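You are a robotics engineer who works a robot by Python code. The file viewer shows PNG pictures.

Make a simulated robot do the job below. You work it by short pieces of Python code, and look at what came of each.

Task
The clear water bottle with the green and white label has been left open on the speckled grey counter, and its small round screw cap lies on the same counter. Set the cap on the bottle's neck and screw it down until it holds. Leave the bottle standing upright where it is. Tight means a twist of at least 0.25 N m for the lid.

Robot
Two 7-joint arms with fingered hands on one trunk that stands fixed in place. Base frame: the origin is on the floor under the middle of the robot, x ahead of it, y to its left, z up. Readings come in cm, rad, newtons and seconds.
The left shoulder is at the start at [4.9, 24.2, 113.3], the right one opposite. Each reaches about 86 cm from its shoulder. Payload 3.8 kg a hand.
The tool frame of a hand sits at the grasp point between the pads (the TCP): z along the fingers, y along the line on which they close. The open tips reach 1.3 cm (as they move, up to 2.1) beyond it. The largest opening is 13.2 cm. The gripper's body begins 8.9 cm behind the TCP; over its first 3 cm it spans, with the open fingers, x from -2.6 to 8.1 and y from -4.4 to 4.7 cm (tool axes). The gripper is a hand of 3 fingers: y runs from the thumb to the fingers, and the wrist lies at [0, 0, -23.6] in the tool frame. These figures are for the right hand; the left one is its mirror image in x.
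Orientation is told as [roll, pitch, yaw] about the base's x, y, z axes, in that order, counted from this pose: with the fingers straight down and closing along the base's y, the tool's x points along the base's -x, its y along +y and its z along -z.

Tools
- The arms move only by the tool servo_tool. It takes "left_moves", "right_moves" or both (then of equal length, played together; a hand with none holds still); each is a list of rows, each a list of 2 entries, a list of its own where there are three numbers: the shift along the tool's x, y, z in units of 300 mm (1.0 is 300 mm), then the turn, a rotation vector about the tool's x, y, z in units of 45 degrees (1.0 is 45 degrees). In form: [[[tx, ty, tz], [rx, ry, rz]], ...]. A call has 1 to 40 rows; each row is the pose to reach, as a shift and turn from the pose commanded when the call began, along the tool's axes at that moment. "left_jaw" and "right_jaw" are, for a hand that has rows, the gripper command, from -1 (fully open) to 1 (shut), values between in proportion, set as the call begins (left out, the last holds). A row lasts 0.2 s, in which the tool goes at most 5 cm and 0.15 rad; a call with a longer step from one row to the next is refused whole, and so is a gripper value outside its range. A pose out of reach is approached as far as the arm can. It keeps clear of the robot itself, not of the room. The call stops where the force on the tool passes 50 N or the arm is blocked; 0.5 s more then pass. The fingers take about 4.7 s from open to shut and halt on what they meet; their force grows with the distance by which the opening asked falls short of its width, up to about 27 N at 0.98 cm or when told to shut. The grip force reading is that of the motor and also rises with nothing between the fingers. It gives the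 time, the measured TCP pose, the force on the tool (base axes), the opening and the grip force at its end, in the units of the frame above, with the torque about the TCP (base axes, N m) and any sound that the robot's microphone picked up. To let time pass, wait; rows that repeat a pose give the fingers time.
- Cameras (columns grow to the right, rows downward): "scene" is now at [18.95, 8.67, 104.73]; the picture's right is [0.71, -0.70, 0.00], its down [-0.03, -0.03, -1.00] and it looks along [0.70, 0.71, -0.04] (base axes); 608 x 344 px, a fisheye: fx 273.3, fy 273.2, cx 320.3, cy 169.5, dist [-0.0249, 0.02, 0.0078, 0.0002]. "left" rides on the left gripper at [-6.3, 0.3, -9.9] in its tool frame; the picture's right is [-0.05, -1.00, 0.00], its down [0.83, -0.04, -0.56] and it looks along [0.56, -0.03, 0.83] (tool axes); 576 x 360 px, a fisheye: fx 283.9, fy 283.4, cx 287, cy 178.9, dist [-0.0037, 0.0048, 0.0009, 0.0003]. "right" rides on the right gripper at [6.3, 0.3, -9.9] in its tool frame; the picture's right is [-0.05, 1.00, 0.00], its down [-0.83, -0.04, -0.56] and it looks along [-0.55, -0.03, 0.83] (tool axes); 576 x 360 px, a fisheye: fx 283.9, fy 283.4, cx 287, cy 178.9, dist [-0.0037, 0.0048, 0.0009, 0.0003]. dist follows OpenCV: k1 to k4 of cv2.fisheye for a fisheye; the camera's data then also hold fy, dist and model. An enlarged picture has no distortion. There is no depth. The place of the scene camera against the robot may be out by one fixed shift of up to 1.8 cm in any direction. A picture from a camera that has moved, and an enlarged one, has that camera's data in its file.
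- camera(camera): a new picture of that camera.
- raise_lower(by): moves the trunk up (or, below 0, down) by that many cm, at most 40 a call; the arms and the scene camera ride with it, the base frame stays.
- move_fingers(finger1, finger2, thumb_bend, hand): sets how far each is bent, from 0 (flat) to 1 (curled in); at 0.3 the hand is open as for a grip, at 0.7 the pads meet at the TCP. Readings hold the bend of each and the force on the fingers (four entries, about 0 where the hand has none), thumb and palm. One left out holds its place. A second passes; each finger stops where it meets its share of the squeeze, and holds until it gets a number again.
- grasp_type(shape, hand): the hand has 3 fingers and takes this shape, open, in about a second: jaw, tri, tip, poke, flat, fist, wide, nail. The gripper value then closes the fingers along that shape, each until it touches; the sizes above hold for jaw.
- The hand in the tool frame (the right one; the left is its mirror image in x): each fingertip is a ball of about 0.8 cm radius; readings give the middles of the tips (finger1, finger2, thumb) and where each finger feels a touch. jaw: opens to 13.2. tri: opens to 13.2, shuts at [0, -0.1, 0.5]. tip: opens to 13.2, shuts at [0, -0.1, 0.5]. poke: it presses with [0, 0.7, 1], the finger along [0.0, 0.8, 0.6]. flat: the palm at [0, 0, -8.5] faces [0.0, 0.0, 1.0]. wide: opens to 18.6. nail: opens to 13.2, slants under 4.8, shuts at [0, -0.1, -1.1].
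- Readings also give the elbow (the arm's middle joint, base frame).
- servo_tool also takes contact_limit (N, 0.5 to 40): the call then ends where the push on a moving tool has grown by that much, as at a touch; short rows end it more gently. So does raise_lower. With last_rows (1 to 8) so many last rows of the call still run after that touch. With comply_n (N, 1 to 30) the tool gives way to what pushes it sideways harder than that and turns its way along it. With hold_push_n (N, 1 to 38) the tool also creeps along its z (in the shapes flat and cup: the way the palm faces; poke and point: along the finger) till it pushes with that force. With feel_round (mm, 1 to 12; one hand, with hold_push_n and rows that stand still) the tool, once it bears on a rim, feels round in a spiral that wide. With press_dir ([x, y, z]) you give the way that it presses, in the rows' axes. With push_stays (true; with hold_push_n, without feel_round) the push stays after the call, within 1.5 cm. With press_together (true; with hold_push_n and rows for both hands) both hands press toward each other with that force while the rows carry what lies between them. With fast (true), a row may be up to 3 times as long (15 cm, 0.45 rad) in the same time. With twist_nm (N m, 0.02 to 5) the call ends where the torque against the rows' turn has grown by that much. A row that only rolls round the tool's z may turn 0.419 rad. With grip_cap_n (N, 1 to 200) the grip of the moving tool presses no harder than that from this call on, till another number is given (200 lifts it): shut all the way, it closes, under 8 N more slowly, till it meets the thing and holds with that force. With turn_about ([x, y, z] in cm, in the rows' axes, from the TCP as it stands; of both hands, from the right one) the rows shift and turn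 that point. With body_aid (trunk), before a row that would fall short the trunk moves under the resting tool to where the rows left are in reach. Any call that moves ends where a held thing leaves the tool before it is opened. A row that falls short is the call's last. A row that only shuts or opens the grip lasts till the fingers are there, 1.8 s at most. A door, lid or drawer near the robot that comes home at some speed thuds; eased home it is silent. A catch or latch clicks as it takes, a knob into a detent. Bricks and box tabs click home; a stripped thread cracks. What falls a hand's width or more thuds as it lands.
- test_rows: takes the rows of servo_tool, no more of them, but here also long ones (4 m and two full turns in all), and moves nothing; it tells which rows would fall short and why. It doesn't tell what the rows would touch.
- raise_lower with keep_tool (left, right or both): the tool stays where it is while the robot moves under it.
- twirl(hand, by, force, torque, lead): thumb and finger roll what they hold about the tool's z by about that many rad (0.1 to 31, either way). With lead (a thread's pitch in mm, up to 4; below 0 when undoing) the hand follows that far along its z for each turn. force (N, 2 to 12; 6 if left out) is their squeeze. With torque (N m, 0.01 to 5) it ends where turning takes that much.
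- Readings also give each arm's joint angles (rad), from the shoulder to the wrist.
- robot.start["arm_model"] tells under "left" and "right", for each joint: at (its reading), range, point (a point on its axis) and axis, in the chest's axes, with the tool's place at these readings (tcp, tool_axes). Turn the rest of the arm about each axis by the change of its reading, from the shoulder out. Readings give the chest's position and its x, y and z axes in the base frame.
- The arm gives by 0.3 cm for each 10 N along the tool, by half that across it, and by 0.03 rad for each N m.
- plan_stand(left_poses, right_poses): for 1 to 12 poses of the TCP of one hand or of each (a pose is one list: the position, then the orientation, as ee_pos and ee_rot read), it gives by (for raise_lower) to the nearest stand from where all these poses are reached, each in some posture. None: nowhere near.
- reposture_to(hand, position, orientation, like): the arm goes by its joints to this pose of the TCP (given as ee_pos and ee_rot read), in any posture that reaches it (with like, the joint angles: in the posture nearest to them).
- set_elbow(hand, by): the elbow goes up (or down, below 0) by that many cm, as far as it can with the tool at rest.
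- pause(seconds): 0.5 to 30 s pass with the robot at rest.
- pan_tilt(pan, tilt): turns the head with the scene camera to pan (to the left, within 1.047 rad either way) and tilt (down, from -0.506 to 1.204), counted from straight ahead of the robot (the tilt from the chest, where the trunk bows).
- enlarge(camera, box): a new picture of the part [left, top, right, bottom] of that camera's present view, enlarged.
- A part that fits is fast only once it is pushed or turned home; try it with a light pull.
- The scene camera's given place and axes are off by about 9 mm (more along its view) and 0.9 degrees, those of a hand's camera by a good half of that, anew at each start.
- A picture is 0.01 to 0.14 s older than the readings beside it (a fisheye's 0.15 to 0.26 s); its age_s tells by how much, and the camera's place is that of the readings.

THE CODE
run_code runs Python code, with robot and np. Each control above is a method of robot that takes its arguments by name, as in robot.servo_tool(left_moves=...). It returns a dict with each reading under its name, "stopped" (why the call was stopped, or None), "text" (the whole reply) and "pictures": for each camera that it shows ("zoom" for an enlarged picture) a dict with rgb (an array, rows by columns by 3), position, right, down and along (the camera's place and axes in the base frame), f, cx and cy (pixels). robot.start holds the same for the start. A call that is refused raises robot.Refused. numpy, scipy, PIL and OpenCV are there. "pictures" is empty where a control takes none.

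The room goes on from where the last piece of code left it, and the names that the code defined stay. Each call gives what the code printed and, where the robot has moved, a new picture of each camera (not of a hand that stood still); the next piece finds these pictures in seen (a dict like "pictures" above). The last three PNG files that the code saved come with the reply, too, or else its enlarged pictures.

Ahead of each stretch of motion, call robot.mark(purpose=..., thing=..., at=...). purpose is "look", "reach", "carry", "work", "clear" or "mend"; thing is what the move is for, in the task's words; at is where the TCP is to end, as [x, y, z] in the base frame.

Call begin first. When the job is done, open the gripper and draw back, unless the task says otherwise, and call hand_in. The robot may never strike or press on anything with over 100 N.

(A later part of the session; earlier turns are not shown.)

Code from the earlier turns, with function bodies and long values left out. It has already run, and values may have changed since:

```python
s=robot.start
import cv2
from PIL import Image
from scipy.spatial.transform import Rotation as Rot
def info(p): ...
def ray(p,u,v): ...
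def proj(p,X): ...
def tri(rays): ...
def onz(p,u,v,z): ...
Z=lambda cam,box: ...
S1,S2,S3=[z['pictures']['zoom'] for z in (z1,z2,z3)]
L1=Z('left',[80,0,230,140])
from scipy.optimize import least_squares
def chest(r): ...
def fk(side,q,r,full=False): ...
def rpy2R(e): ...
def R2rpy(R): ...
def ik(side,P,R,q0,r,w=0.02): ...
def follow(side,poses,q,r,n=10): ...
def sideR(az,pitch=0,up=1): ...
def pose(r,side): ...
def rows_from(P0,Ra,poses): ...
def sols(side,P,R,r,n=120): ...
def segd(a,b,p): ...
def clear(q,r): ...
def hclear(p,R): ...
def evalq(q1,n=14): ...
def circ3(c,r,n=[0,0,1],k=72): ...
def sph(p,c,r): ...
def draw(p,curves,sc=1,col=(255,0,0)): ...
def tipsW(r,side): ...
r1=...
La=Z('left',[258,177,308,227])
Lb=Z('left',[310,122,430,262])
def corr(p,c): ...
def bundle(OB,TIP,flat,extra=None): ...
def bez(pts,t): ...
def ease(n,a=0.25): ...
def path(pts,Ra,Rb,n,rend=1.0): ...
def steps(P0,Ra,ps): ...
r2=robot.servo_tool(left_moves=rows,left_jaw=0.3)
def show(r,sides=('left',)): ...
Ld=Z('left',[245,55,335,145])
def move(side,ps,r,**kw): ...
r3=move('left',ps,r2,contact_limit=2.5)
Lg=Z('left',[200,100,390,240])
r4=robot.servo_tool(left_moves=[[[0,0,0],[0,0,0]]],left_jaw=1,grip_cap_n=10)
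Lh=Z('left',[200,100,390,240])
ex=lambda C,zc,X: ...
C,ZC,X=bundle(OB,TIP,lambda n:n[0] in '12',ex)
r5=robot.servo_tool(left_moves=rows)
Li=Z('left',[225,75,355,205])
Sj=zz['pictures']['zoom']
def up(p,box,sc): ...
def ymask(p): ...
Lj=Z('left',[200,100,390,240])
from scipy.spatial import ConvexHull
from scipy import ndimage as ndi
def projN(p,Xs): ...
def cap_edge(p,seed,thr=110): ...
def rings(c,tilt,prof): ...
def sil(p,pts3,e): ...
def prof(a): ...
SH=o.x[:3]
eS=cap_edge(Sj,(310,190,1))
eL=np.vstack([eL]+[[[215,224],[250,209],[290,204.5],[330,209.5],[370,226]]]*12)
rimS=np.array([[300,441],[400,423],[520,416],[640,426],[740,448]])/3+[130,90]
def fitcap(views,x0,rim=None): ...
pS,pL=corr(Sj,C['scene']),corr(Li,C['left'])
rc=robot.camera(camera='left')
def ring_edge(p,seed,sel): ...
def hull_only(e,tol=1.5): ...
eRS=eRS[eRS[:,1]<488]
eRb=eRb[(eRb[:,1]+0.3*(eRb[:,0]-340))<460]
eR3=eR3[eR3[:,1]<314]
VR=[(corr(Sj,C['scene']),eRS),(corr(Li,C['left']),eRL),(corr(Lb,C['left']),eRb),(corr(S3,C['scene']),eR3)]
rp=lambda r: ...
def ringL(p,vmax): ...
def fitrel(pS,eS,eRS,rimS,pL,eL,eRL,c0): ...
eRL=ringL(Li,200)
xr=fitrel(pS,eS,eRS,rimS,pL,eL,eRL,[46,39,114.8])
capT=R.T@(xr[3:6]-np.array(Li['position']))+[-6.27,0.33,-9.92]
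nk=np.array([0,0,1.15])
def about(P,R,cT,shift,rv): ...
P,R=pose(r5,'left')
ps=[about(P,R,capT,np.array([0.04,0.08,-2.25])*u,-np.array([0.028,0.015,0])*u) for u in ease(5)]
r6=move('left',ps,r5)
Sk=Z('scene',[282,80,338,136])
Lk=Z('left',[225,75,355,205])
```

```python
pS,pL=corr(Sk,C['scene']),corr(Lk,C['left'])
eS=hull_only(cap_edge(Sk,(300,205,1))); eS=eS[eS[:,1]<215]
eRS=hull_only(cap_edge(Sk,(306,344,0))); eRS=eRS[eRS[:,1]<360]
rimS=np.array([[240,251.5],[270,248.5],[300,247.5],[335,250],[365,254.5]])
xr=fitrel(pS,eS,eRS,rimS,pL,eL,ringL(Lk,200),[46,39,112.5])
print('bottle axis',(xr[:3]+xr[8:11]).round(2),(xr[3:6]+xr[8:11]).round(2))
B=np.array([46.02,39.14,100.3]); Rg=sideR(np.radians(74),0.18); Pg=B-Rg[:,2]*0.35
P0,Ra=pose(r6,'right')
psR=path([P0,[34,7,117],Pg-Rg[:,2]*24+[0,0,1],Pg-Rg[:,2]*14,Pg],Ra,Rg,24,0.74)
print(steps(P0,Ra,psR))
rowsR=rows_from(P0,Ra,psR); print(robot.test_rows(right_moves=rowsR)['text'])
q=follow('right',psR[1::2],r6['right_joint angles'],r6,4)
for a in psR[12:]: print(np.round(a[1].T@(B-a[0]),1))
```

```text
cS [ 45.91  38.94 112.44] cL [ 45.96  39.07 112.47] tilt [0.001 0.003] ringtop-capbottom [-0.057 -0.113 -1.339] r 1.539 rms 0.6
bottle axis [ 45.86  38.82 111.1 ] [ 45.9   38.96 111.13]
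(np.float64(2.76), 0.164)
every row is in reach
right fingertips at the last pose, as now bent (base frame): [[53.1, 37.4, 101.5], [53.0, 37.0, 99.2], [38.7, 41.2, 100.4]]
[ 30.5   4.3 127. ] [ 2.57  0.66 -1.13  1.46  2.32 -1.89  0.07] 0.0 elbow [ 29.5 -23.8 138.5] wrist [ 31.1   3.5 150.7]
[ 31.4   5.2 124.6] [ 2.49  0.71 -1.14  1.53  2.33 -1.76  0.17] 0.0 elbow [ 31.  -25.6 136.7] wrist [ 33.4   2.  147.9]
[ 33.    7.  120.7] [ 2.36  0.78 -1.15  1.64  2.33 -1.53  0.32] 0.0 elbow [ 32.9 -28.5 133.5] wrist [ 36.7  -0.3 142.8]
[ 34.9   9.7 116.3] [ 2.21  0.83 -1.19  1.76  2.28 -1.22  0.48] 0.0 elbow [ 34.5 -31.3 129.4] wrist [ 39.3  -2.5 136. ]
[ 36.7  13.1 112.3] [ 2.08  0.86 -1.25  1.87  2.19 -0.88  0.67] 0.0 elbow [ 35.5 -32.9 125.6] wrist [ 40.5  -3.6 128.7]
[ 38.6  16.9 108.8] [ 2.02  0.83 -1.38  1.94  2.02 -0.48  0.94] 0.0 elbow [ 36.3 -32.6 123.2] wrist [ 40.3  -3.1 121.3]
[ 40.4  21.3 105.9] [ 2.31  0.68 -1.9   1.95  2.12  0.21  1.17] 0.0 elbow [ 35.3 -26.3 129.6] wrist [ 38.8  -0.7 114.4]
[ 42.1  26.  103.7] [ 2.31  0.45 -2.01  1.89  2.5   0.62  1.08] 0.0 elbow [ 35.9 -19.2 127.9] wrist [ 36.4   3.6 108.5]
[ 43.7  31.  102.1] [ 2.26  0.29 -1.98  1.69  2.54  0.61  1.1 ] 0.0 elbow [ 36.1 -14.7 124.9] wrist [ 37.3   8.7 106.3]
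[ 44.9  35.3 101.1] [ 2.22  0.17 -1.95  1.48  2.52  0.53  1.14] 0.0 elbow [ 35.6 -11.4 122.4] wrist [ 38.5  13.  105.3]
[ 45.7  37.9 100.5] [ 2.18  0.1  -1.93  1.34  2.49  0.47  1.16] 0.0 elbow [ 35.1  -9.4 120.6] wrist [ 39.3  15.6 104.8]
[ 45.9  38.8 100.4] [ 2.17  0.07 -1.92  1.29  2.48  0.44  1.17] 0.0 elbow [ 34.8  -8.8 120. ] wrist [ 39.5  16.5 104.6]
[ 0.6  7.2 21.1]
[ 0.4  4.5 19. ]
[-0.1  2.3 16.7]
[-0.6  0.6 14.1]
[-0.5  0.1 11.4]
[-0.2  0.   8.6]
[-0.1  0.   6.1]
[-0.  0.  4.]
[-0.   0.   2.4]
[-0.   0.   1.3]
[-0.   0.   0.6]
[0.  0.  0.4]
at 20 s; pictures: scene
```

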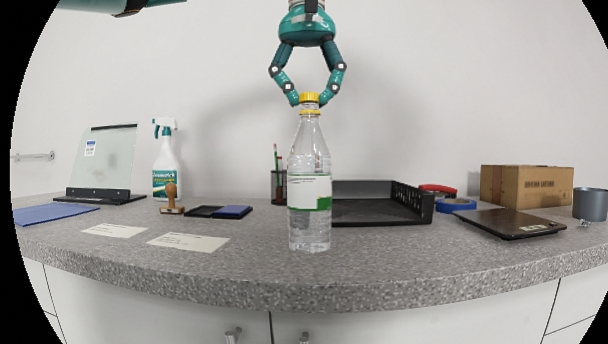

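```python
B=np.array([46.0,39.08,100.3]); Pg=B-Rg[:,2]*0.35
psR=path([P0,[34,7,117],Pg-Rg[:,2]*24+[0,0,1],Pg-Rg[:,2]*14,Pg],Ra,Rg,26,0.78)
print(steps(P0,Ra,psR))
rowsR=rows_from(P0,Ra,psR); t=robot.test_rows(right_moves=rowsR)['text']; assert 'every row' in t
robot.mark(purpose='reach',thing='clear water bottle',at=np.round(Pg,1).tolist())
r7=robot.servo_tool(right_moves=rowsR,right_jaw=-0.36); show(r7,('left','right'))
Sl=Z('scene',[250,85,400,260]); Rl=Z('right',[140,10,440,300])
```

```text
(np.float64(2.54), 0.143)
stopped: None
time_s: 26.0
left_ee_pos: [46.07, 39.36, 113.4]
left_ee_rot: [0.029, -0.013, -2.285]
left_wrist_force: [-0.1, -0.6, -0.2]
left_moment: [-0.01, -0.03, -0.02]
left_opening: 2.35
left_finger_force: 9.3
left_shape: jaw
left_bend: [0.62, 0.65, 0.63]
left_finger forces: [7.2, 3.5, 0.1, 0.0, 8.6, 0.1]
left_fingertips: [[-1.13, 2.16, 0.53], [1.22, 1.67, 0.45], [-0.06, -2.11, 0.37]]
left_touch: [[-0.89, 1.65, 0.47], [0.69, 1.29, 0.48], [-0.1, -1.37, 0.39]]
left_joint angles: [2.498, 1.604, -1.874, 1.574, -1.114, 1.733, 2.861]
left_elbow: [18.56, 49.62, 130.27]
right_ee_pos: [45.74, 38.73, 100.46]
right_ee_rot: [0.001, 1.393, -1.846]
right_wrist_force: [-0.3, -0.2, -0.2]
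right_moment: [-0.02, -0.04, 0.04]
right_opening: 8.77
right_finger_force: 0.1
right_shape: jaw
right_bend: [0.43, 0.43, 0.44]
right_finger forces: [0.0, 0.1, 0.1, 0.1, 0.0, 0.1]
right_fingertips: [[1.16, 5.34, 0.53], [-1.19, 5.24, 0.48], [-0.02, -5.52, 0.4]]
right_joint angles: [2.229, 0.051, -1.986, 1.299, 2.456, 0.489, 1.285]
right_elbow: [34.04, -7.88, 121.14]
right joints allow a turn about the tool's z of: [2.618, -4.887]
trunk travel left (down, up): [-43.6, 4.6]
chest position: [1.8, 0.06, 113.93]
chest axes: [[0.9506, 0.0, -0.3105], [0.0, 1.0, 0.0], [0.3105, 0.0, 0.9506]]
head pan, tilt: [0.794, 0.037]
at 26 s; pictures: scene, right, 097_zoom.png, 098_zoom.png
```

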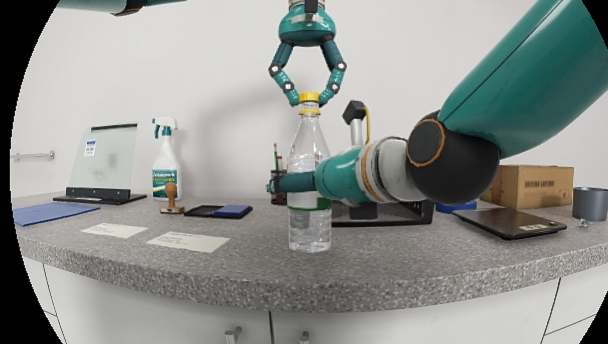

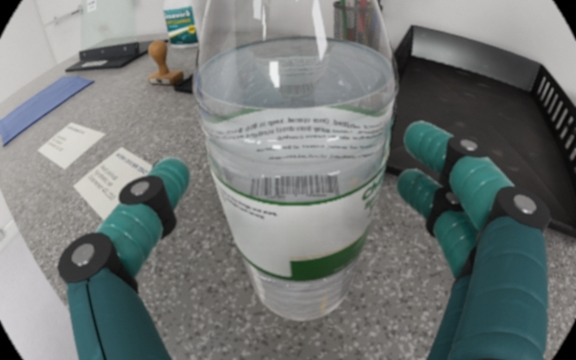

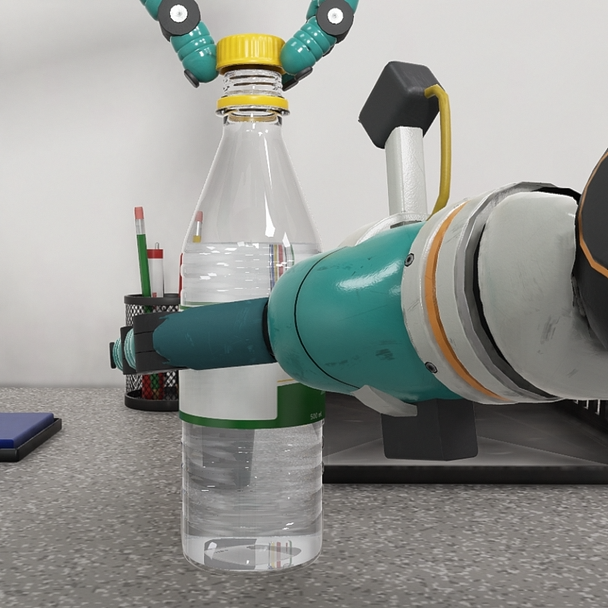

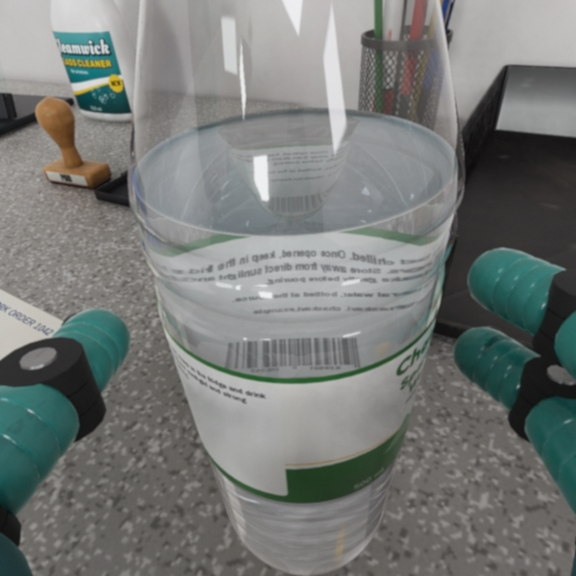

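```python
P,R=pose(r7,'right'); T=tipsW(r7,'right')
def fc(c):
    p=corr(Rl,c)
    return np.r_[(c-C['right'])/[.2,.2,.2,.004,.004,.004],np.concatenate([(proj(p,T[i])-uv)/2 for i,uv in ((0,(502,281)),(1,(484,356)),(2,(99,340)))])]
o=least_squares(fc,C['right']); print(o.x.round(3),o.fun.round(1)); pR=corr(Rl,o.x)
top=np.array([(175,345),(200,364),(250,380),(300,383),(350,376),(400,353)]);bot=np.array([(222,475),(250,492),(300,502),(350,495),(385,474)]);sidepts=np.array([(165,335),(190,412),(212,462),(436,325),(417,397),(402,447)])
def fb(x):
    return np.r_[sil(pR,rings(np.r_[x[:2],x[2]],[0,0],[(x[4],0)]),top),sil(pR,rings(np.r_[x[:2],x[3]],[0,0],[(x[4],0)]),bot),sil(pR,rings(np.r_[x[:2],0],[0,0],[(x[4],x[2]),(x[4],x[3])]),sidepts),(x[4]-3.27)/0.01]
o=least_squares(fb,[46,39,102.3,97,3.27]); print(o.x.round(2),o.fun.round(1))
print('bottle in right tool',(R.T@(np.r_[o.x[:2],100.35]-P)).round(2),'prior',(R.T@(B-P)).round(2))
Image.fromarray(draw(pR,[sph(pR,t,.75) for t in T]+[circ3(np.r_[o.x[:2],z],o.x[4]) for z in o.x[2:4]])).save('ov.png')
```

```text
[-0.315 -0.14   0.33  -0.001 -0.008  0.004] [-1.1 -0.6 -1.   0.2 -0.3 -0.4  0.9 -0.6 -1.  -0.1 -0.3  0.6]
[ 45.78  38.77 102.41  97.7    3.27] [ 0.5  1.3  0.4 -0.2 -0.  -1.8  0.7 -0.5 -1.5  0.7  1.7 -1.   0.2 -0.6
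  0.4  0.2 -0.5 -0. ]
bottle in right tool [-0.1   0.03  0.07] prior [-0.09  0.15  0.43]
at 26 s; pictures: ov.png
```

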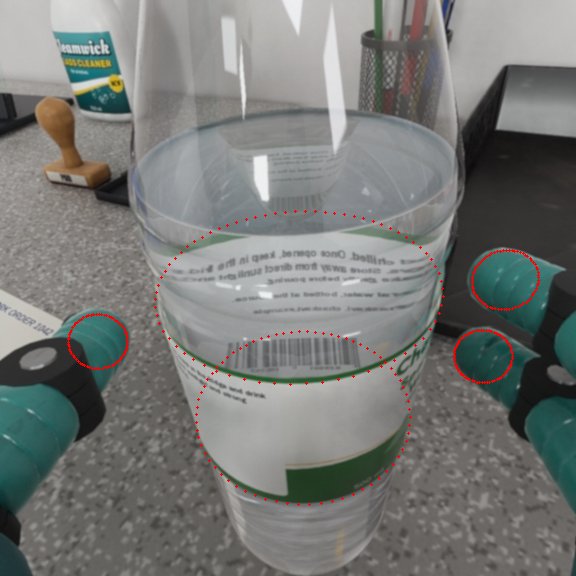

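```python
robot.mark(purpose='reach',thing='clear water bottle',at=np.round(P+R[:,1]*0.15,1).tolist())
r8=robot.servo_tool(right_moves=[[[0,0.15/30,0],[0,0,0]]]*7,right_jaw=1,grip_cap_n=15); show(r8,('left','right'))
Sm=Z('scene',[282,80,338,136]); Lm=Z('left',[225,75,355,205]); Sn=Z('scene',[250,85,400,260])
```

```text
stopped: None
time_s: 27.9
left_ee_pos: [46.09, 39.37, 113.39]
left_ee_rot: [0.029, -0.013, -2.285]
left_wrist_force: [-0.7, -0.4, 0.3]
left_mean force: [0.0, 0.04, -0.12]
left_moment: [-0.01, -0.01, -0.05]
left_opening: 2.35
left_finger_force: 10.1
left_shape: jaw
left_bend: [0.62, 0.65, 0.63]
left_finger forces: [7.2, 3.5, 0.0, 0.1, 8.6, 0.1]
left_fingertips: [[-1.13, 2.16, 0.53], [1.22, 1.67, 0.45], [-0.06, -2.11, 0.37]]
left_touch: [[-0.87, 1.59, 0.46], [0.68, 1.29, 0.48], [-0.11, -1.39, 0.38]]
left_joint angles: [2.498, 1.604, -1.874, 1.574, -1.114, 1.733, 2.861]
left_elbow: [18.56, 49.62, 130.27]
right_ee_pos: [45.98, 38.51, 100.29]
right_ee_rot: [0.003, 1.393, -1.846]
right_wrist_force: [1.0, -0.6, -0.4]
right_mean force: [0.58, -0.08, -0.32]
right_moment: [-0.01, 0.01, -0.02]
right_opening: 5.71
right_finger_force: 14.7
right_shape: jaw
right_bend: [0.53, 0.53, 0.52]
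right_finger forces: [5.3, 5.8, 0.0, 0.1, 9.8, 0.0]
right_fingertips: [[1.23, 3.44, 0.49], [-1.2, 3.66, 0.49], [0.0, -3.85, 0.38]]
right_touch: [[1.1, 2.94, 0.46], [-1.27, 3.02, 0.56], [-0.01, -3.12, 0.24]]
right_joint angles: [2.227, 0.052, -1.986, 1.3, 2.452, 0.487, 1.286]
right_elbow: [34.2, -8.29, 121.42]
right joints allow a turn about the tool's z of: [2.618, -4.887]
trunk travel left (down, up): [-43.6, 4.6]
chest position: [1.82, 0.06, 113.93]
chest axes: [[0.9505, 0.0, -0.3107], [0.0, 1.0, 0.0], [0.3107, 0.0, 0.9505]]
head pan, tilt: [0.794, 0.037]
at 28 s; pictures: scene, right, 101_zoom.png, 102_zoom.png, 103_zoom.png
```

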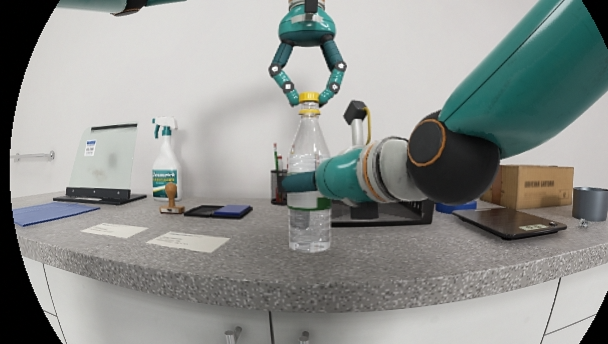

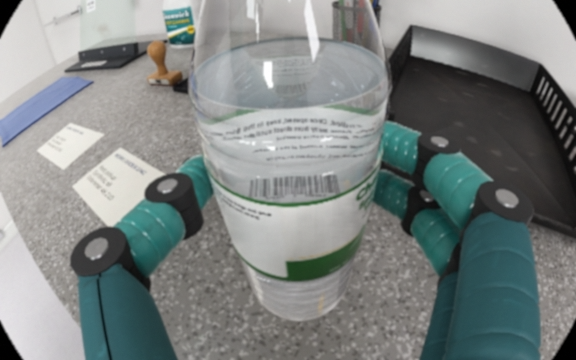

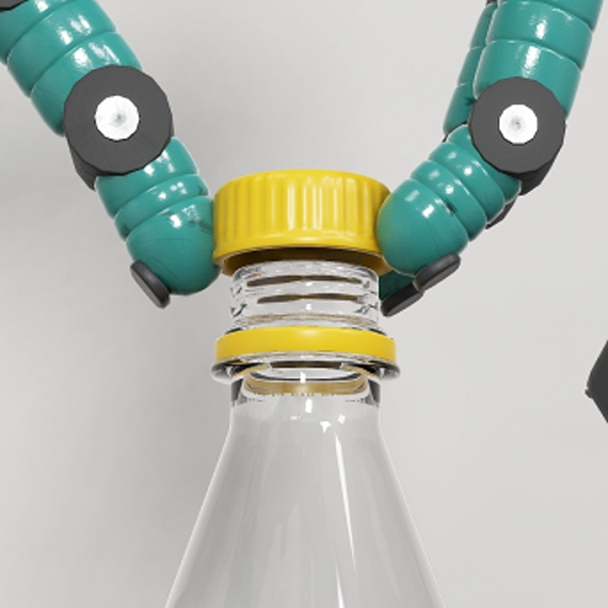

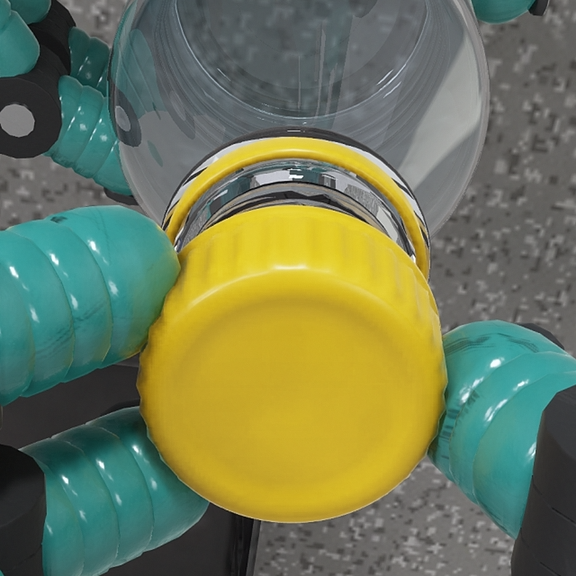

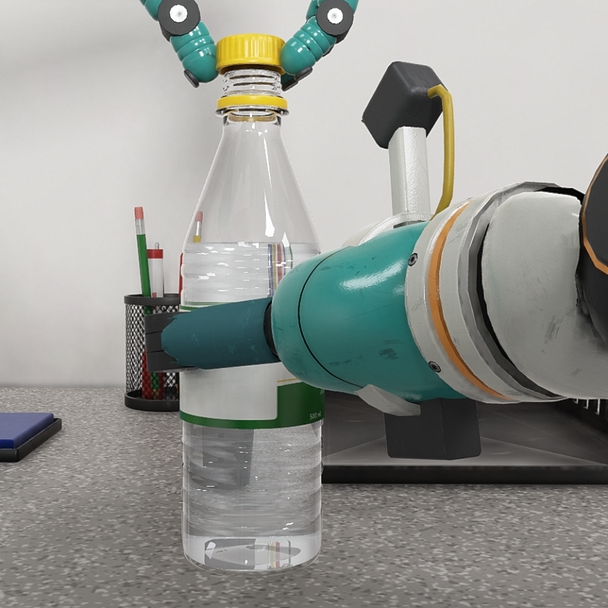

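```python
pS,pL=corr(Sm,C['scene']),corr(Lm,C['left'])
eS=hull_only(cap_edge(Sm,(300,205,1))); eS=eS[eS[:,1]<215]
eRS=hull_only(cap_edge(Sm,(306,340,0))); eRS=eRS[eRS[:,1]<356]
def rim_scan(p,us,v0,v1):
    g=ndi.gaussian_filter(p['rgb'][...,0].astype(float),(0.7,2)); out=[]
    for u in us:
        d=np.diff(g[v0:v1,u]); k=np.argmin(d); out.append((u,v0+k+0.5))
    return np.array(out)
print(rim_scan(Sk,(240,270,300,335,365),235,262))
rimS=rim_scan(Sm,(240,255,270,285,300,318,335,350,365),232,260); print(rimS)
eL2=cap_edge(Lm,(290,400,0)); eL2=eL2[eL2[:,1]>285]
eL2=np.vstack([eL2]+[[[250,210],[270,206],[293,204.5],[330,209],[370,224]]]*12)
xr=fitrel(pS,eS,eRS,rimS-[0,1.5],pL,eL2,ringL(Lm,200),[46,39,112.5])
P,R=pose(r8,'left'); capT=R.T@(xr[3:6]-np.array(Lm['position']))+[-6.27,0.33,-9.92]; print('cap bottom in tool',capT.round(2))
Image.fromarray(up(Sm,(170,150,440,400),4)).save('a.png')
```

```text
[[240.  254.5]
 [270.  250.5]
 [300.  248.5]
 [335.  250.5]
 [365.  255.5]]
[[240.  253.5]
 [255.  250.5]
 [270.  248.5]
 [285.  246.5]
 [300.  246.5]
 [318.  246.5]
 [335.  248.5]
 [350.  250.5]
 [365.  248.5]]
cS [ 45.66  38.64 112.28] cL [ 45.96  39.03 112.53] tilt [-0.034  0.004] ringtop-capbottom [-0.099 -0.148 -1.268] r 1.505 rms 0.7
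cap bottom in tool [-0.34  0.15  0.82]
at 28 s; pictures: a.png
```

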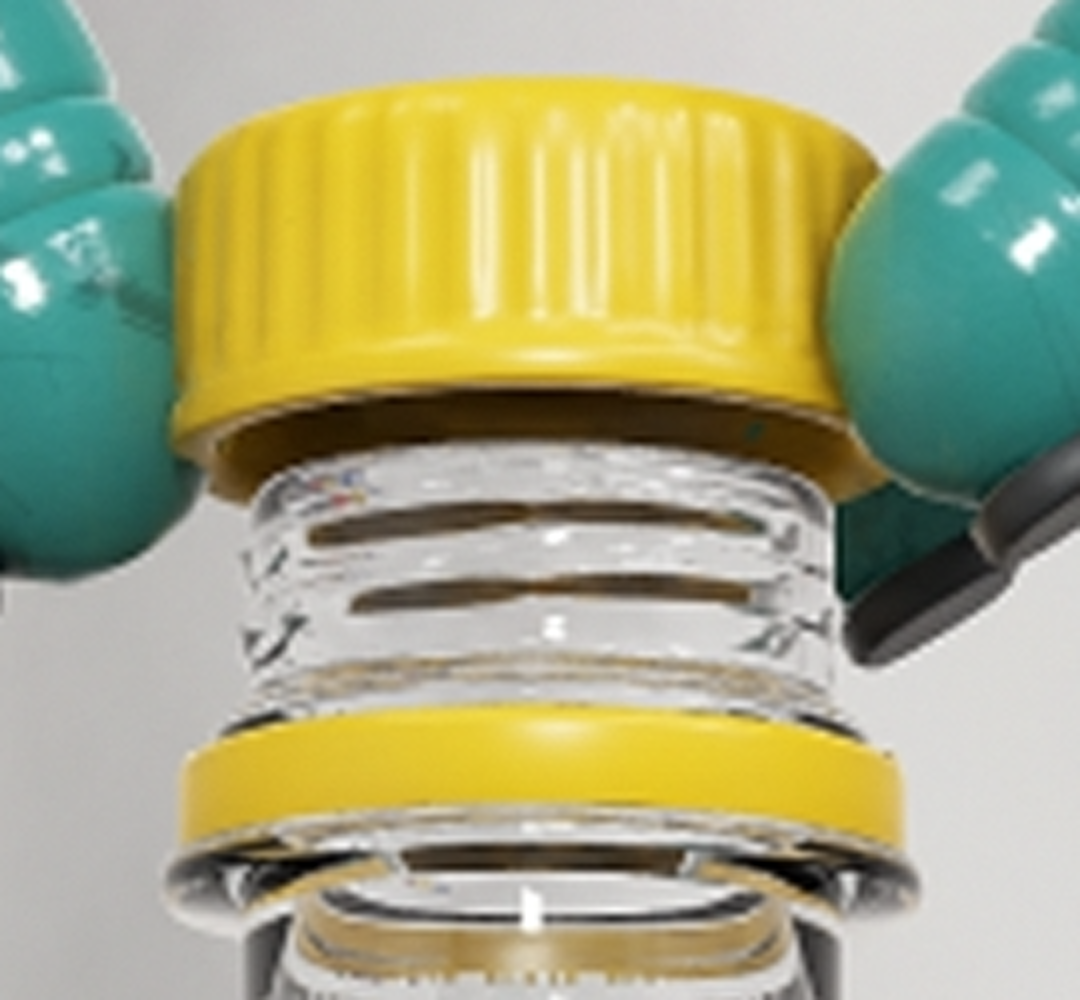

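```python
P,R=pose(r8,'left')
ps=[(P+np.array([-0.05,-0.10,0])*min(1,(i+1)/1.5)+[0,0,-dz],R) for i,dz in enumerate(np.r_[0.04,0.1,np.arange(0.2,1.36,0.1)])]
robot.mark(purpose='carry',thing='small round screw cap',at=np.round(P+[-0.05,-0.1,-0.9],1).tolist())
r9=move('left',ps,r8,contact_limit=2.5); show(r9,('left','right'))
So=Z('scene',[282,80,338,136]); Lo=Z('left',[225,75,355,205])
```

```text
stopped: stopped in row 8 (left hand): the force on the tool changed by as much as was asked; the commanded pose now lies on the row's line, as far along as the tool got
time_s: 30.0
left_ee_pos: [46.12, 39.35, 113.06]
left_ee_rot: [0.029, -0.013, -2.285]
left_wrist_force: [-0.5, -0.4, 0.1]
left_moment: [-0.01, 0.0, -0.01]
left_opening: 2.35
left_finger_force: 9.9
left_shape: jaw
left_bend: [0.62, 0.65, 0.63]
left_finger forces: [7.8, 3.3, 0.0, 0.0, 8.8, 0.0]
left_fingertips: [[-1.13, 2.16, 0.53], [1.22, 1.67, 0.45], [-0.06, -2.11, 0.37]]
left_touch: [[-0.92, 1.67, 0.48], [0.79, 1.29, 0.52], [-0.12, -1.41, 0.37]]
left_joint angles: [2.489, 1.607, -1.873, 1.587, -1.117, 1.724, 2.866]
left_elbow: [18.08, 49.85, 130.2]
right_ee_pos: [45.95, 38.53, 100.28]
right_ee_rot: [0.001, 1.391, -1.848]
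right_wrist_force: [-0.3, 0.7, 0.3]
right_moment: [-0.03, 0.03, -0.01]
right_opening: 5.62
right_finger_force: 14.6
right_shape: jaw
right_bend: [0.54, 0.53, 0.52]
right_finger forces: [7.1, 7.4, 0.0, 0.0, 13.6, 0.0]
right_fingertips: [[1.23, 3.44, 0.49], [-1.2, 3.66, 0.49], [-0.02, -3.76, 0.39]]
right_touch: [[1.04, 2.89, 0.42], [-1.1, 2.98, 0.51], [-0.06, -3.22, 0.13]]
right_joint angles: [2.227, 0.052, -1.986, 1.299, 2.452, 0.487, 1.286]
right_elbow: [34.3, -8.01, 121.09]
left joints allow a turn about the tool's z of: [5.934, -0.175]
trunk travel left (down, up): [-43.6, 4.6]
chest position: [1.81, 0.07, 113.93]
chest axes: [[0.9505, 0.0, -0.3106], [0.0, 1.0, -0.0001], [0.3106, 0.0001, 0.9505]]
head pan, tilt: [0.794, 0.037]
stopped in row 8 (left hand): the force on the tool changed by as much as was asked; the commanded pose now lies on the row's line, as far along as the tool got
at 30 s; pictures: scene, left, 106_zoom.png, 107_zoom.png
```

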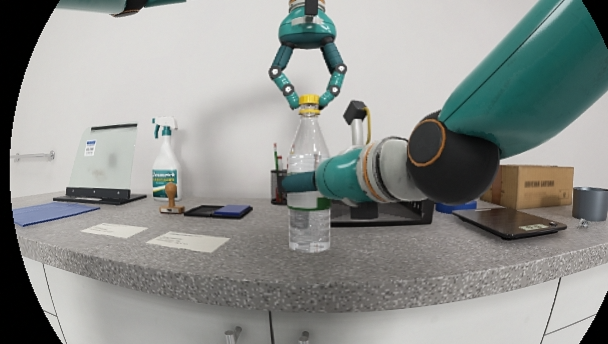

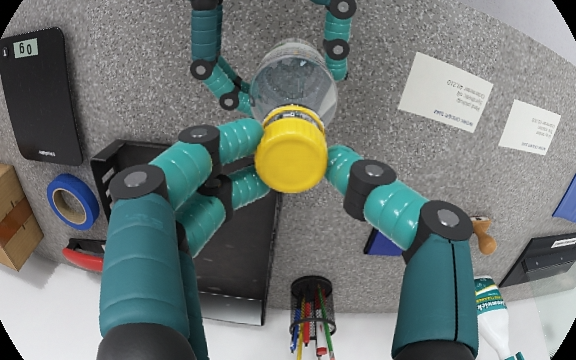

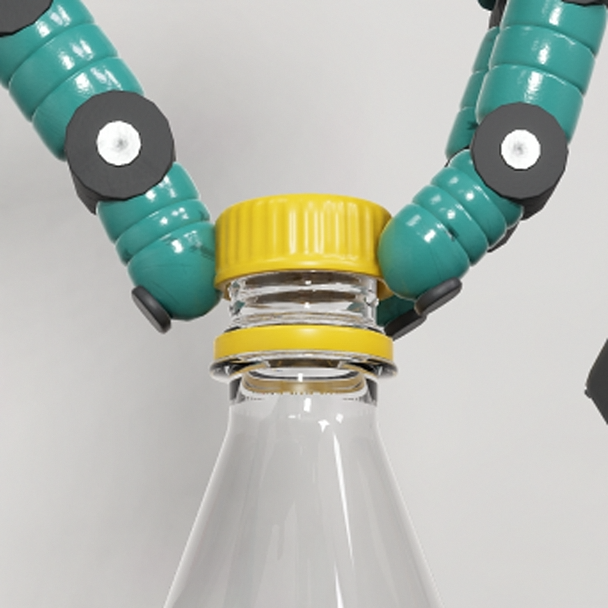

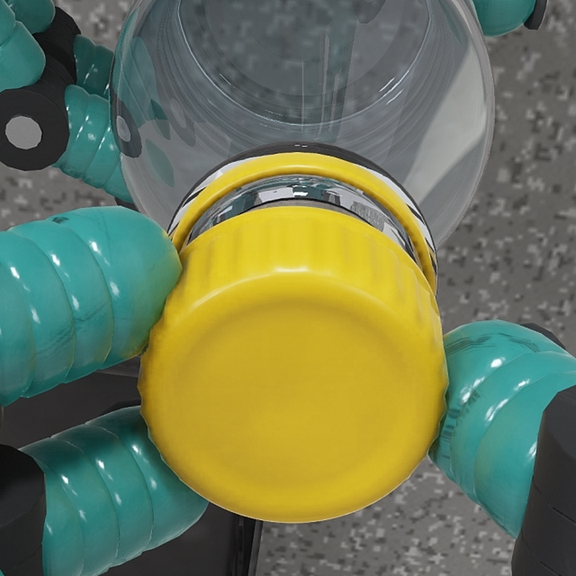

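```python
def measure(Sx,Lx,vcap,vring,vrim,vmaxL=200,rfix=1.55):
    pS,pL=corr(Sx,C['scene']),corr(Lx,C['left'])
    eS=hull_only(cap_edge(Sx,(300,vcap,0))); eS=eS[eS[:,1]<vcap+8]
    eRS=hull_only(cap_edge(Sx,(306,vring,0))); eRS=eRS[eRS[:,1]<vring+16]
    rimS=rim_scan(Sx,(245,260,275,290,305,320,335,350),vrim-10,vrim+12)-[0,1]
    e=cap_edge(Lx,(290,400,0)); e=e[e[:,1]>300]
    e=np.vstack([e]+[[[250,211],[270,207],[293,205.5],[330,210],[370,225]]]*12)
    eRL=ringL(Lx,vmaxL)
    def f(x):
        cS,cL,t,d,rr=x[:3],x[3:6],x[6:8],x[8:11],x[11]
        return np.concatenate([sil(pS,rings(cS,t,prof(SH)),eS),sil(pL,rings(cL,t,prof(SH)),e),sil(pS,rings(cS+d,[0,0],rp(rr)),eRS),sil(pL,rings(cL+d,[0,0],rp(rr)),eRL),3*(sil(pS,rings(cS,t,[(SH[0],0)]),rimS)-0.5),[(rr-rfix)/0.001],t/0.002])
    o=least_squares(f,np.r_[46,39,112,46,39,112,0,0,0,0,-1,1.55],loss='soft_l1',f_scale=1.5); x=o.x
    print('cS',x[:3].round(2),'cL',x[3:6].round(2),'tilt',x[6:8].round(3),'ringtop-capbottom',x[8:11].round(3),'r',x[11].round(3),'rms',np.sqrt(np.mean(o.fun**2)).round(2)); return x
measure(Sk,Lk,205,344,248);measure(Sm,Lm,205,340,246);xr=measure(So,Lo,228,338,270)
Image.fromarray(up(So,(170,150,440,400),4)).save('a.png')
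```

```text
cS [ 45.52  38.48 112.29] cL [ 45.96  39.08 112.45] tilt [-0.003  0.008] ringtop-capbottom [-0.217 -0.295 -0.549] r 1.549 rms 5.54
cS [ 46.17  39.19 112.49] cL [ 45.98  39.07 112.48] tilt [-0.003 -0.002] ringtop-capbottom [-0.067 -0.122 -1.341] r 1.547 rms 0.74
cS [ 46.64  39.69 112.25] cL [ 46.04  39.04 112.06] tilt [-0.018 -0.001] ringtop-capbottom [-0.084 -0.056 -0.928] r 1.549 rms 0.97
at 30 s; pictures: a.png
```

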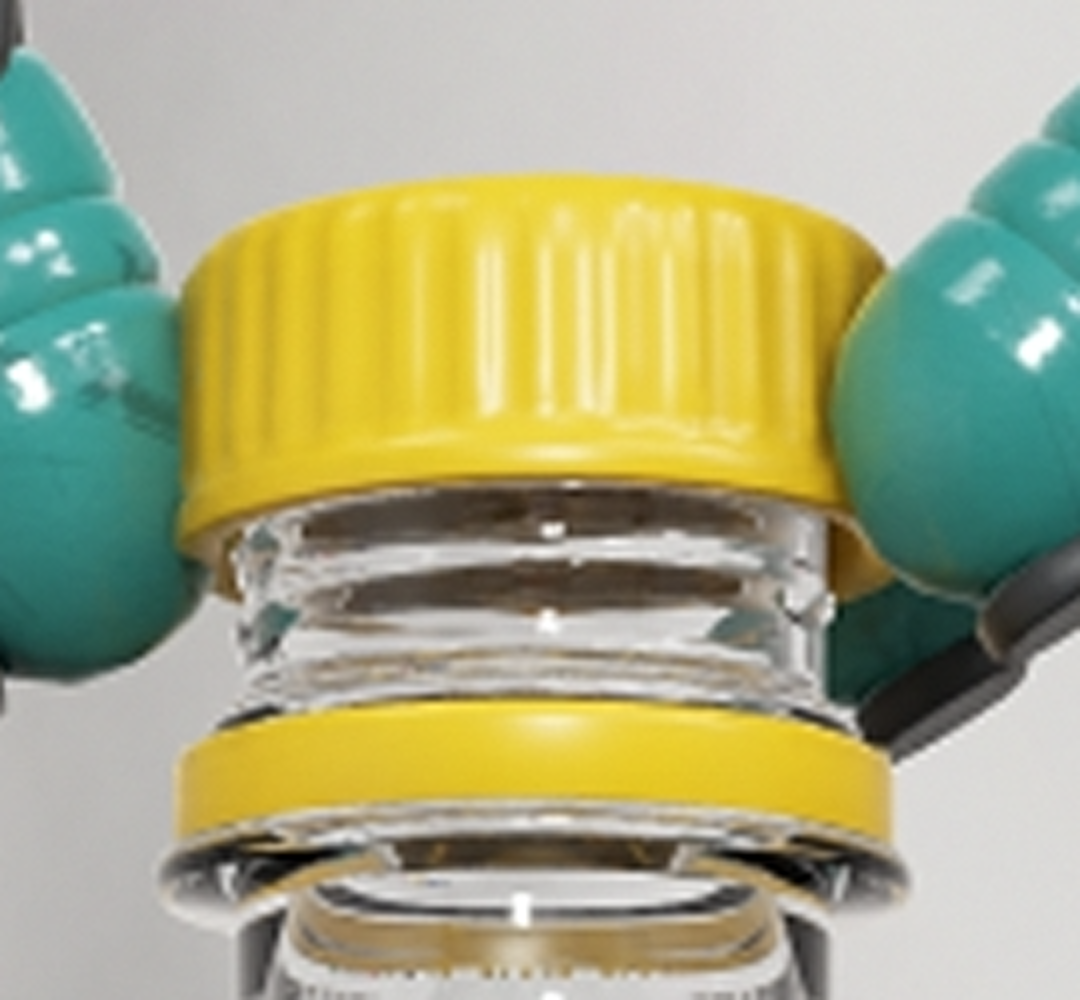

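```python
P,R=pose(r9,'left')
down=(R.T@[0,0,-1.]).tolist()
robot.mark(purpose='work',thing='small round screw cap',at=np.round(P+[-0.07,-0.05,-0.5],1).tolist())
r10=move('left',[(P+[-0.07,-0.05,0],R)]*5,r9,hold_push_n=3,press_dir=down); show(r10,('left','right'))
Sp=Z('scene',[282,80,338,136]); Lp=Z('left',[225,75,355,205])
```

```text
stopped: None
time_s: 31.2
left_ee_pos: [45.93, 39.28, 112.49]
left_ee_rot: [0.03, -0.012, -2.285]
left_wrist_force: [-0.8, -0.4, 2.5]
left_mean force: [0.15, -0.19, 0.24]
left_moment: [0.01, -0.01, 0.0]
left_opening: 2.34
left_finger_force: 7.2
left_shape: jaw
left_bend: [0.62, 0.64, 0.63]
left_finger forces: [6.3, 2.1, 0.0, 0.0, 6.4, 0.0]
left_fingertips: [[-1.13, 2.16, 0.53], [1.25, 1.82, 0.5], [-0.06, -2.11, 0.37]]
left_touch: [[-0.94, 1.58, 0.5], [0.73, 1.27, 0.46], [-0.09, -1.42, 0.46]]
left_joint angles: [2.482, 1.614, -1.873, 1.602, -1.121, 1.714, 2.871]
left_elbow: [18.18, 50.04, 129.58]
right_ee_pos: [45.94, 38.51, 100.28]
right_ee_rot: [0.001, 1.391, -1.848]
right_wrist_force: [0.5, 0.7, 0.7]
right_mean force: [1.07, 0.15, 0.23]
right_moment: [-0.04, 0.01, -0.01]
right_opening: 5.62
right_finger_force: 14.8
right_shape: jaw
right_bend: [0.54, 0.53, 0.52]
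right_finger forces: [7.2, 7.4, 0.1, 0.0, 13.6, 0.0]
right_fingertips: [[1.23, 3.44, 0.49], [-1.2, 3.66, 0.49], [-0.02, -3.76, 0.39]]
right_touch: [[1.18, 2.85, 0.39], [-1.23, 2.97, 0.46], [0.0, -3.2, 0.17]]
right_joint angles: [2.225, 0.052, -1.986, 1.299, 2.452, 0.487, 1.286]
right_elbow: [34.3, -8.01, 121.09]
left joints allow a turn about the tool's z of: [5.934, -0.175]
trunk travel left (down, up): [-43.6, 4.6]
chest position: [1.8, 0.05, 113.93]
chest axes: [[0.9506, 0.0, -0.3104], [0.0, 1.0, 0.0001], [0.3104, -0.0001, 0.9506]]
head pan, tilt: [0.794, 0.037]
at 31 s; pictures: scene, left, 110_zoom.png, 111_zoom.png
```

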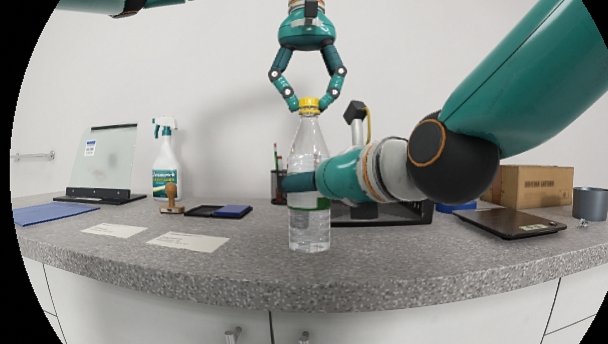

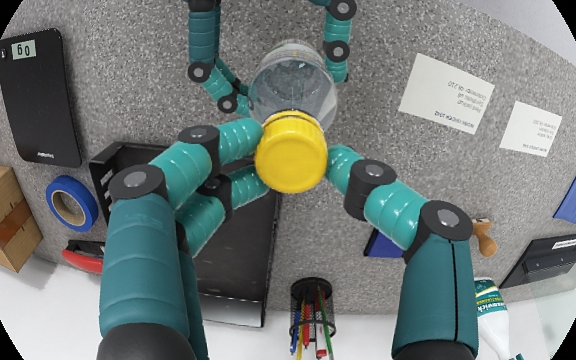

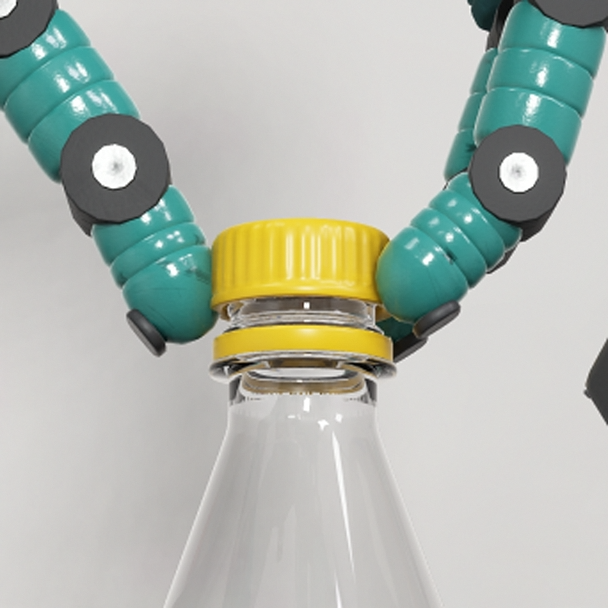

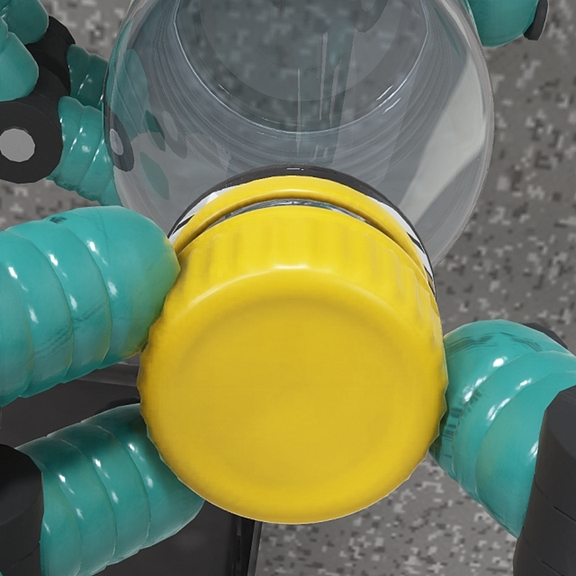

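```python
P,R=pose(r10,'left')
dn=R.T@[0,0,-1.]; cT=np.array([-0.30,0.11,0.85])
def turnrows(angs): return [[[0,0,0],(dn*a/(np.pi/4)).tolist()] for a in angs]
full=np.cumsum([0.07]+[0.145]*39)
print(robot.test_rows(left_moves=turnrows(full))['text'])
robot.mark(purpose='work',thing='small round screw cap',at=np.round(P+R@cT+[0,0,0.7],1).tolist())
r11=robot.servo_tool(left_moves=turnrows(full[:22]),turn_about=cT.tolist(),hold_push_n=3,press_dir=dn.tolist(),twist_nm=0.2)
show(r11,('left','right'))
Sq=Z('scene',[282,80,338,136]); Lq=Z('left',[225,75,355,205])
```

```text
every row is in reach
left fingertips at the last pose, as now bent (base frame): [[47.8, 37.7, 111.9], [47.9, 40.2, 111.9], [44.0, 39.6, 111.9]]
stopped: None
time_s: 36.2
left_ee_pos: [45.82, 38.55, 112.27]
left_ee_rot: [0.028, -0.014, 0.877]
left_wrist_force: [-0.5, -0.9, 3.2]
left_moment: [-0.05, 0.01, 0.04]
left_opening: 2.28
left_finger_force: 9.8
left_shape: jaw
left_bend: [0.62, 0.65, 0.63]
left_finger forces: [6.9, 3.7, 0.1, 0.0, 9.6, 0.0]
left_fingertips: [[-1.13, 2.16, 0.53], [1.22, 1.74, 0.49], [-0.06, -2.11, 0.37]]
left_touch: [[-0.91, 1.69, 0.48], [0.69, 1.23, 0.57], [0.15, -1.4, 0.41]]
left_joint angles: [2.187, 1.59, -1.485, 1.623, -1.211, 1.841, -0.164]
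left_elbow: [19.86, 49.98, 127.56]
right_ee_pos: [45.95, 38.54, 100.29]
right_ee_rot: [0.007, 1.393, -1.843]
right_wrist_force: [0.4, 2.2, -0.4]
right_moment: [0.02, -0.01, -0.03]
right_opening: 5.58
right_finger_force: 14.8
right_shape: jaw
right_bend: [0.54, 0.54, 0.52]
right_finger forces: [6.8, 7.1, 0.0, 0.1, 14.3, 0.0]
right_fingertips: [[1.22, 3.42, 0.5], [-1.19, 3.54, 0.47], [-0.02, -3.76, 0.39]]
right_touch: [[1.09, 2.94, 0.37], [-1.28, 3.02, 0.52], [-0.03, -3.17, 0.21]]
right_joint angles: [2.227, 0.051, -1.986, 1.299, 2.456, 0.487, 1.285]
right_elbow: [34.3, -8.01, 121.09]
left joints allow a turn about the tool's z of: [2.793, -3.142]
trunk travel left (down, up): [-43.6, 4.6]
chest position: [1.79, 0.04, 113.93]
chest axes: [[0.9506, 0.0001, -0.3104], [0.0, 1.0, 0.0002], [0.3104, -0.0002, 0.9506]]
head pan, tilt: [0.794, 0.037]
at 36 s; pictures: scene, left, 115_zoom.png, 116_zoom.png
```

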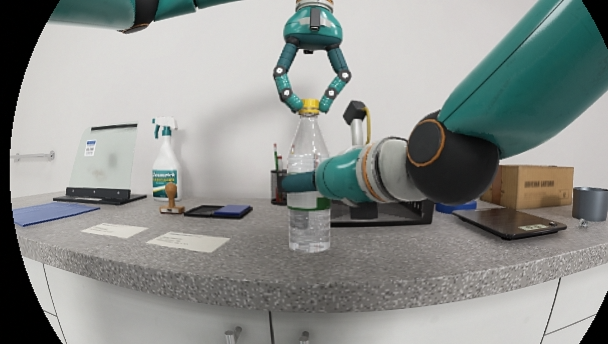

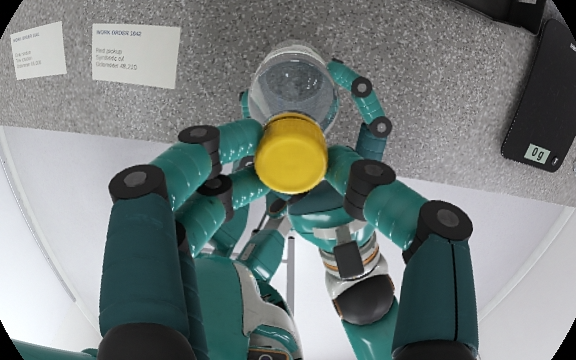

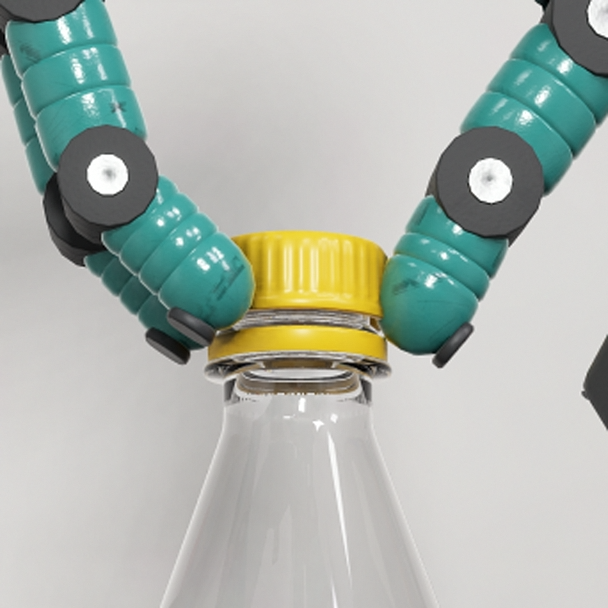

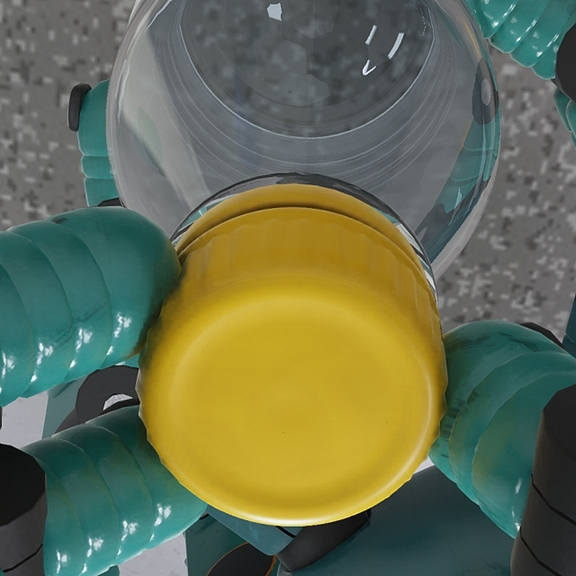

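```python
robot.mark(purpose='work',thing='small round screw cap',at=[46.0,39.0,112.1])
r12=robot.servo_tool(left_moves=turnrows(np.cumsum([0.1]+[0.145]*17+[0.08])),turn_about=cT.tolist(),hold_push_n=3,press_dir=dn.tolist(),twist_nm=0.17)
show(r12,('left','right'))
Sr=Z('scene',[282,80,338,136]); Lr=Z('left',[225,75,355,205])
```

```text
stopped: stopped in row 12 (left hand): the torque grew by the amount asked; the commanded pose is now the measured one
time_s: 39.4
left_ee_pos: [45.38, 39.04, 112.22]
left_ee_rot: [0.028, -0.007, -0.701]
left_wrist_force: [-1.4, 0.1, 0.2]
left_moment: [0.01, 0.01, 0.11]
left_opening: 2.28
left_finger_force: 10.1
left_shape: jaw
left_bend: [0.62, 0.66, 0.63]
left_finger forces: [7.5, 2.2, 0.0, 0.0, 7.4, 0.0]
left_fingertips: [[-1.14, 2.22, 0.52], [1.17, 1.48, 0.4], [-0.06, -2.11, 0.37]]
left_touch: [[-0.97, 1.6, 0.52], [0.57, 1.24, 0.43], [-0.24, -1.36, 0.42]]
left_joint angles: [2.042, 1.625, -1.3, 1.66, -1.244, 1.852, -1.733]
left_elbow: [19.49, 51.11, 126.34]
right_ee_pos: [46.0, 38.52, 100.29]
right_ee_rot: [-0.025, 1.391, -1.883]
right_wrist_force: [0.8, -0.8, -0.5]
right_moment: [0.0, 0.06, -0.17]
right_opening: 5.58
right_finger_force: 15.0
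right_shape: jaw
right_bend: [0.54, 0.54, 0.52]
right_finger forces: [6.8, 7.3, 0.1, 0.0, 14.3, 0.0]
right_fingertips: [[1.22, 3.42, 0.5], [-1.19, 3.54, 0.47], [-0.02, -3.76, 0.39]]
right_touch: [[1.09, 2.88, 0.38], [-1.22, 3.08, 0.51], [-0.02, -3.22, 0.26]]
right_joint angles: [2.232, 0.049, -1.991, 1.302, 2.477, 0.496, 1.278]
right_elbow: [34.28, -7.9, 121.22]
left joints allow a turn about the tool's z of: [1.222, -4.712]
trunk travel left (down, up): [-43.6, 4.6]
chest position: [1.8, 0.06, 113.93]
chest axes: [[0.9505, 0.0, -0.3106], [0.0, 1.0, 0.0], [0.3106, 0.0, 0.9505]]
head pan, tilt: [0.794, 0.037]
stopped in row 12 (left hand): the torque grew by the amount asked; the commanded pose is now the measured one
at 39 s; pictures: scene, left, 119_zoom.png, 120_zoom.png
```

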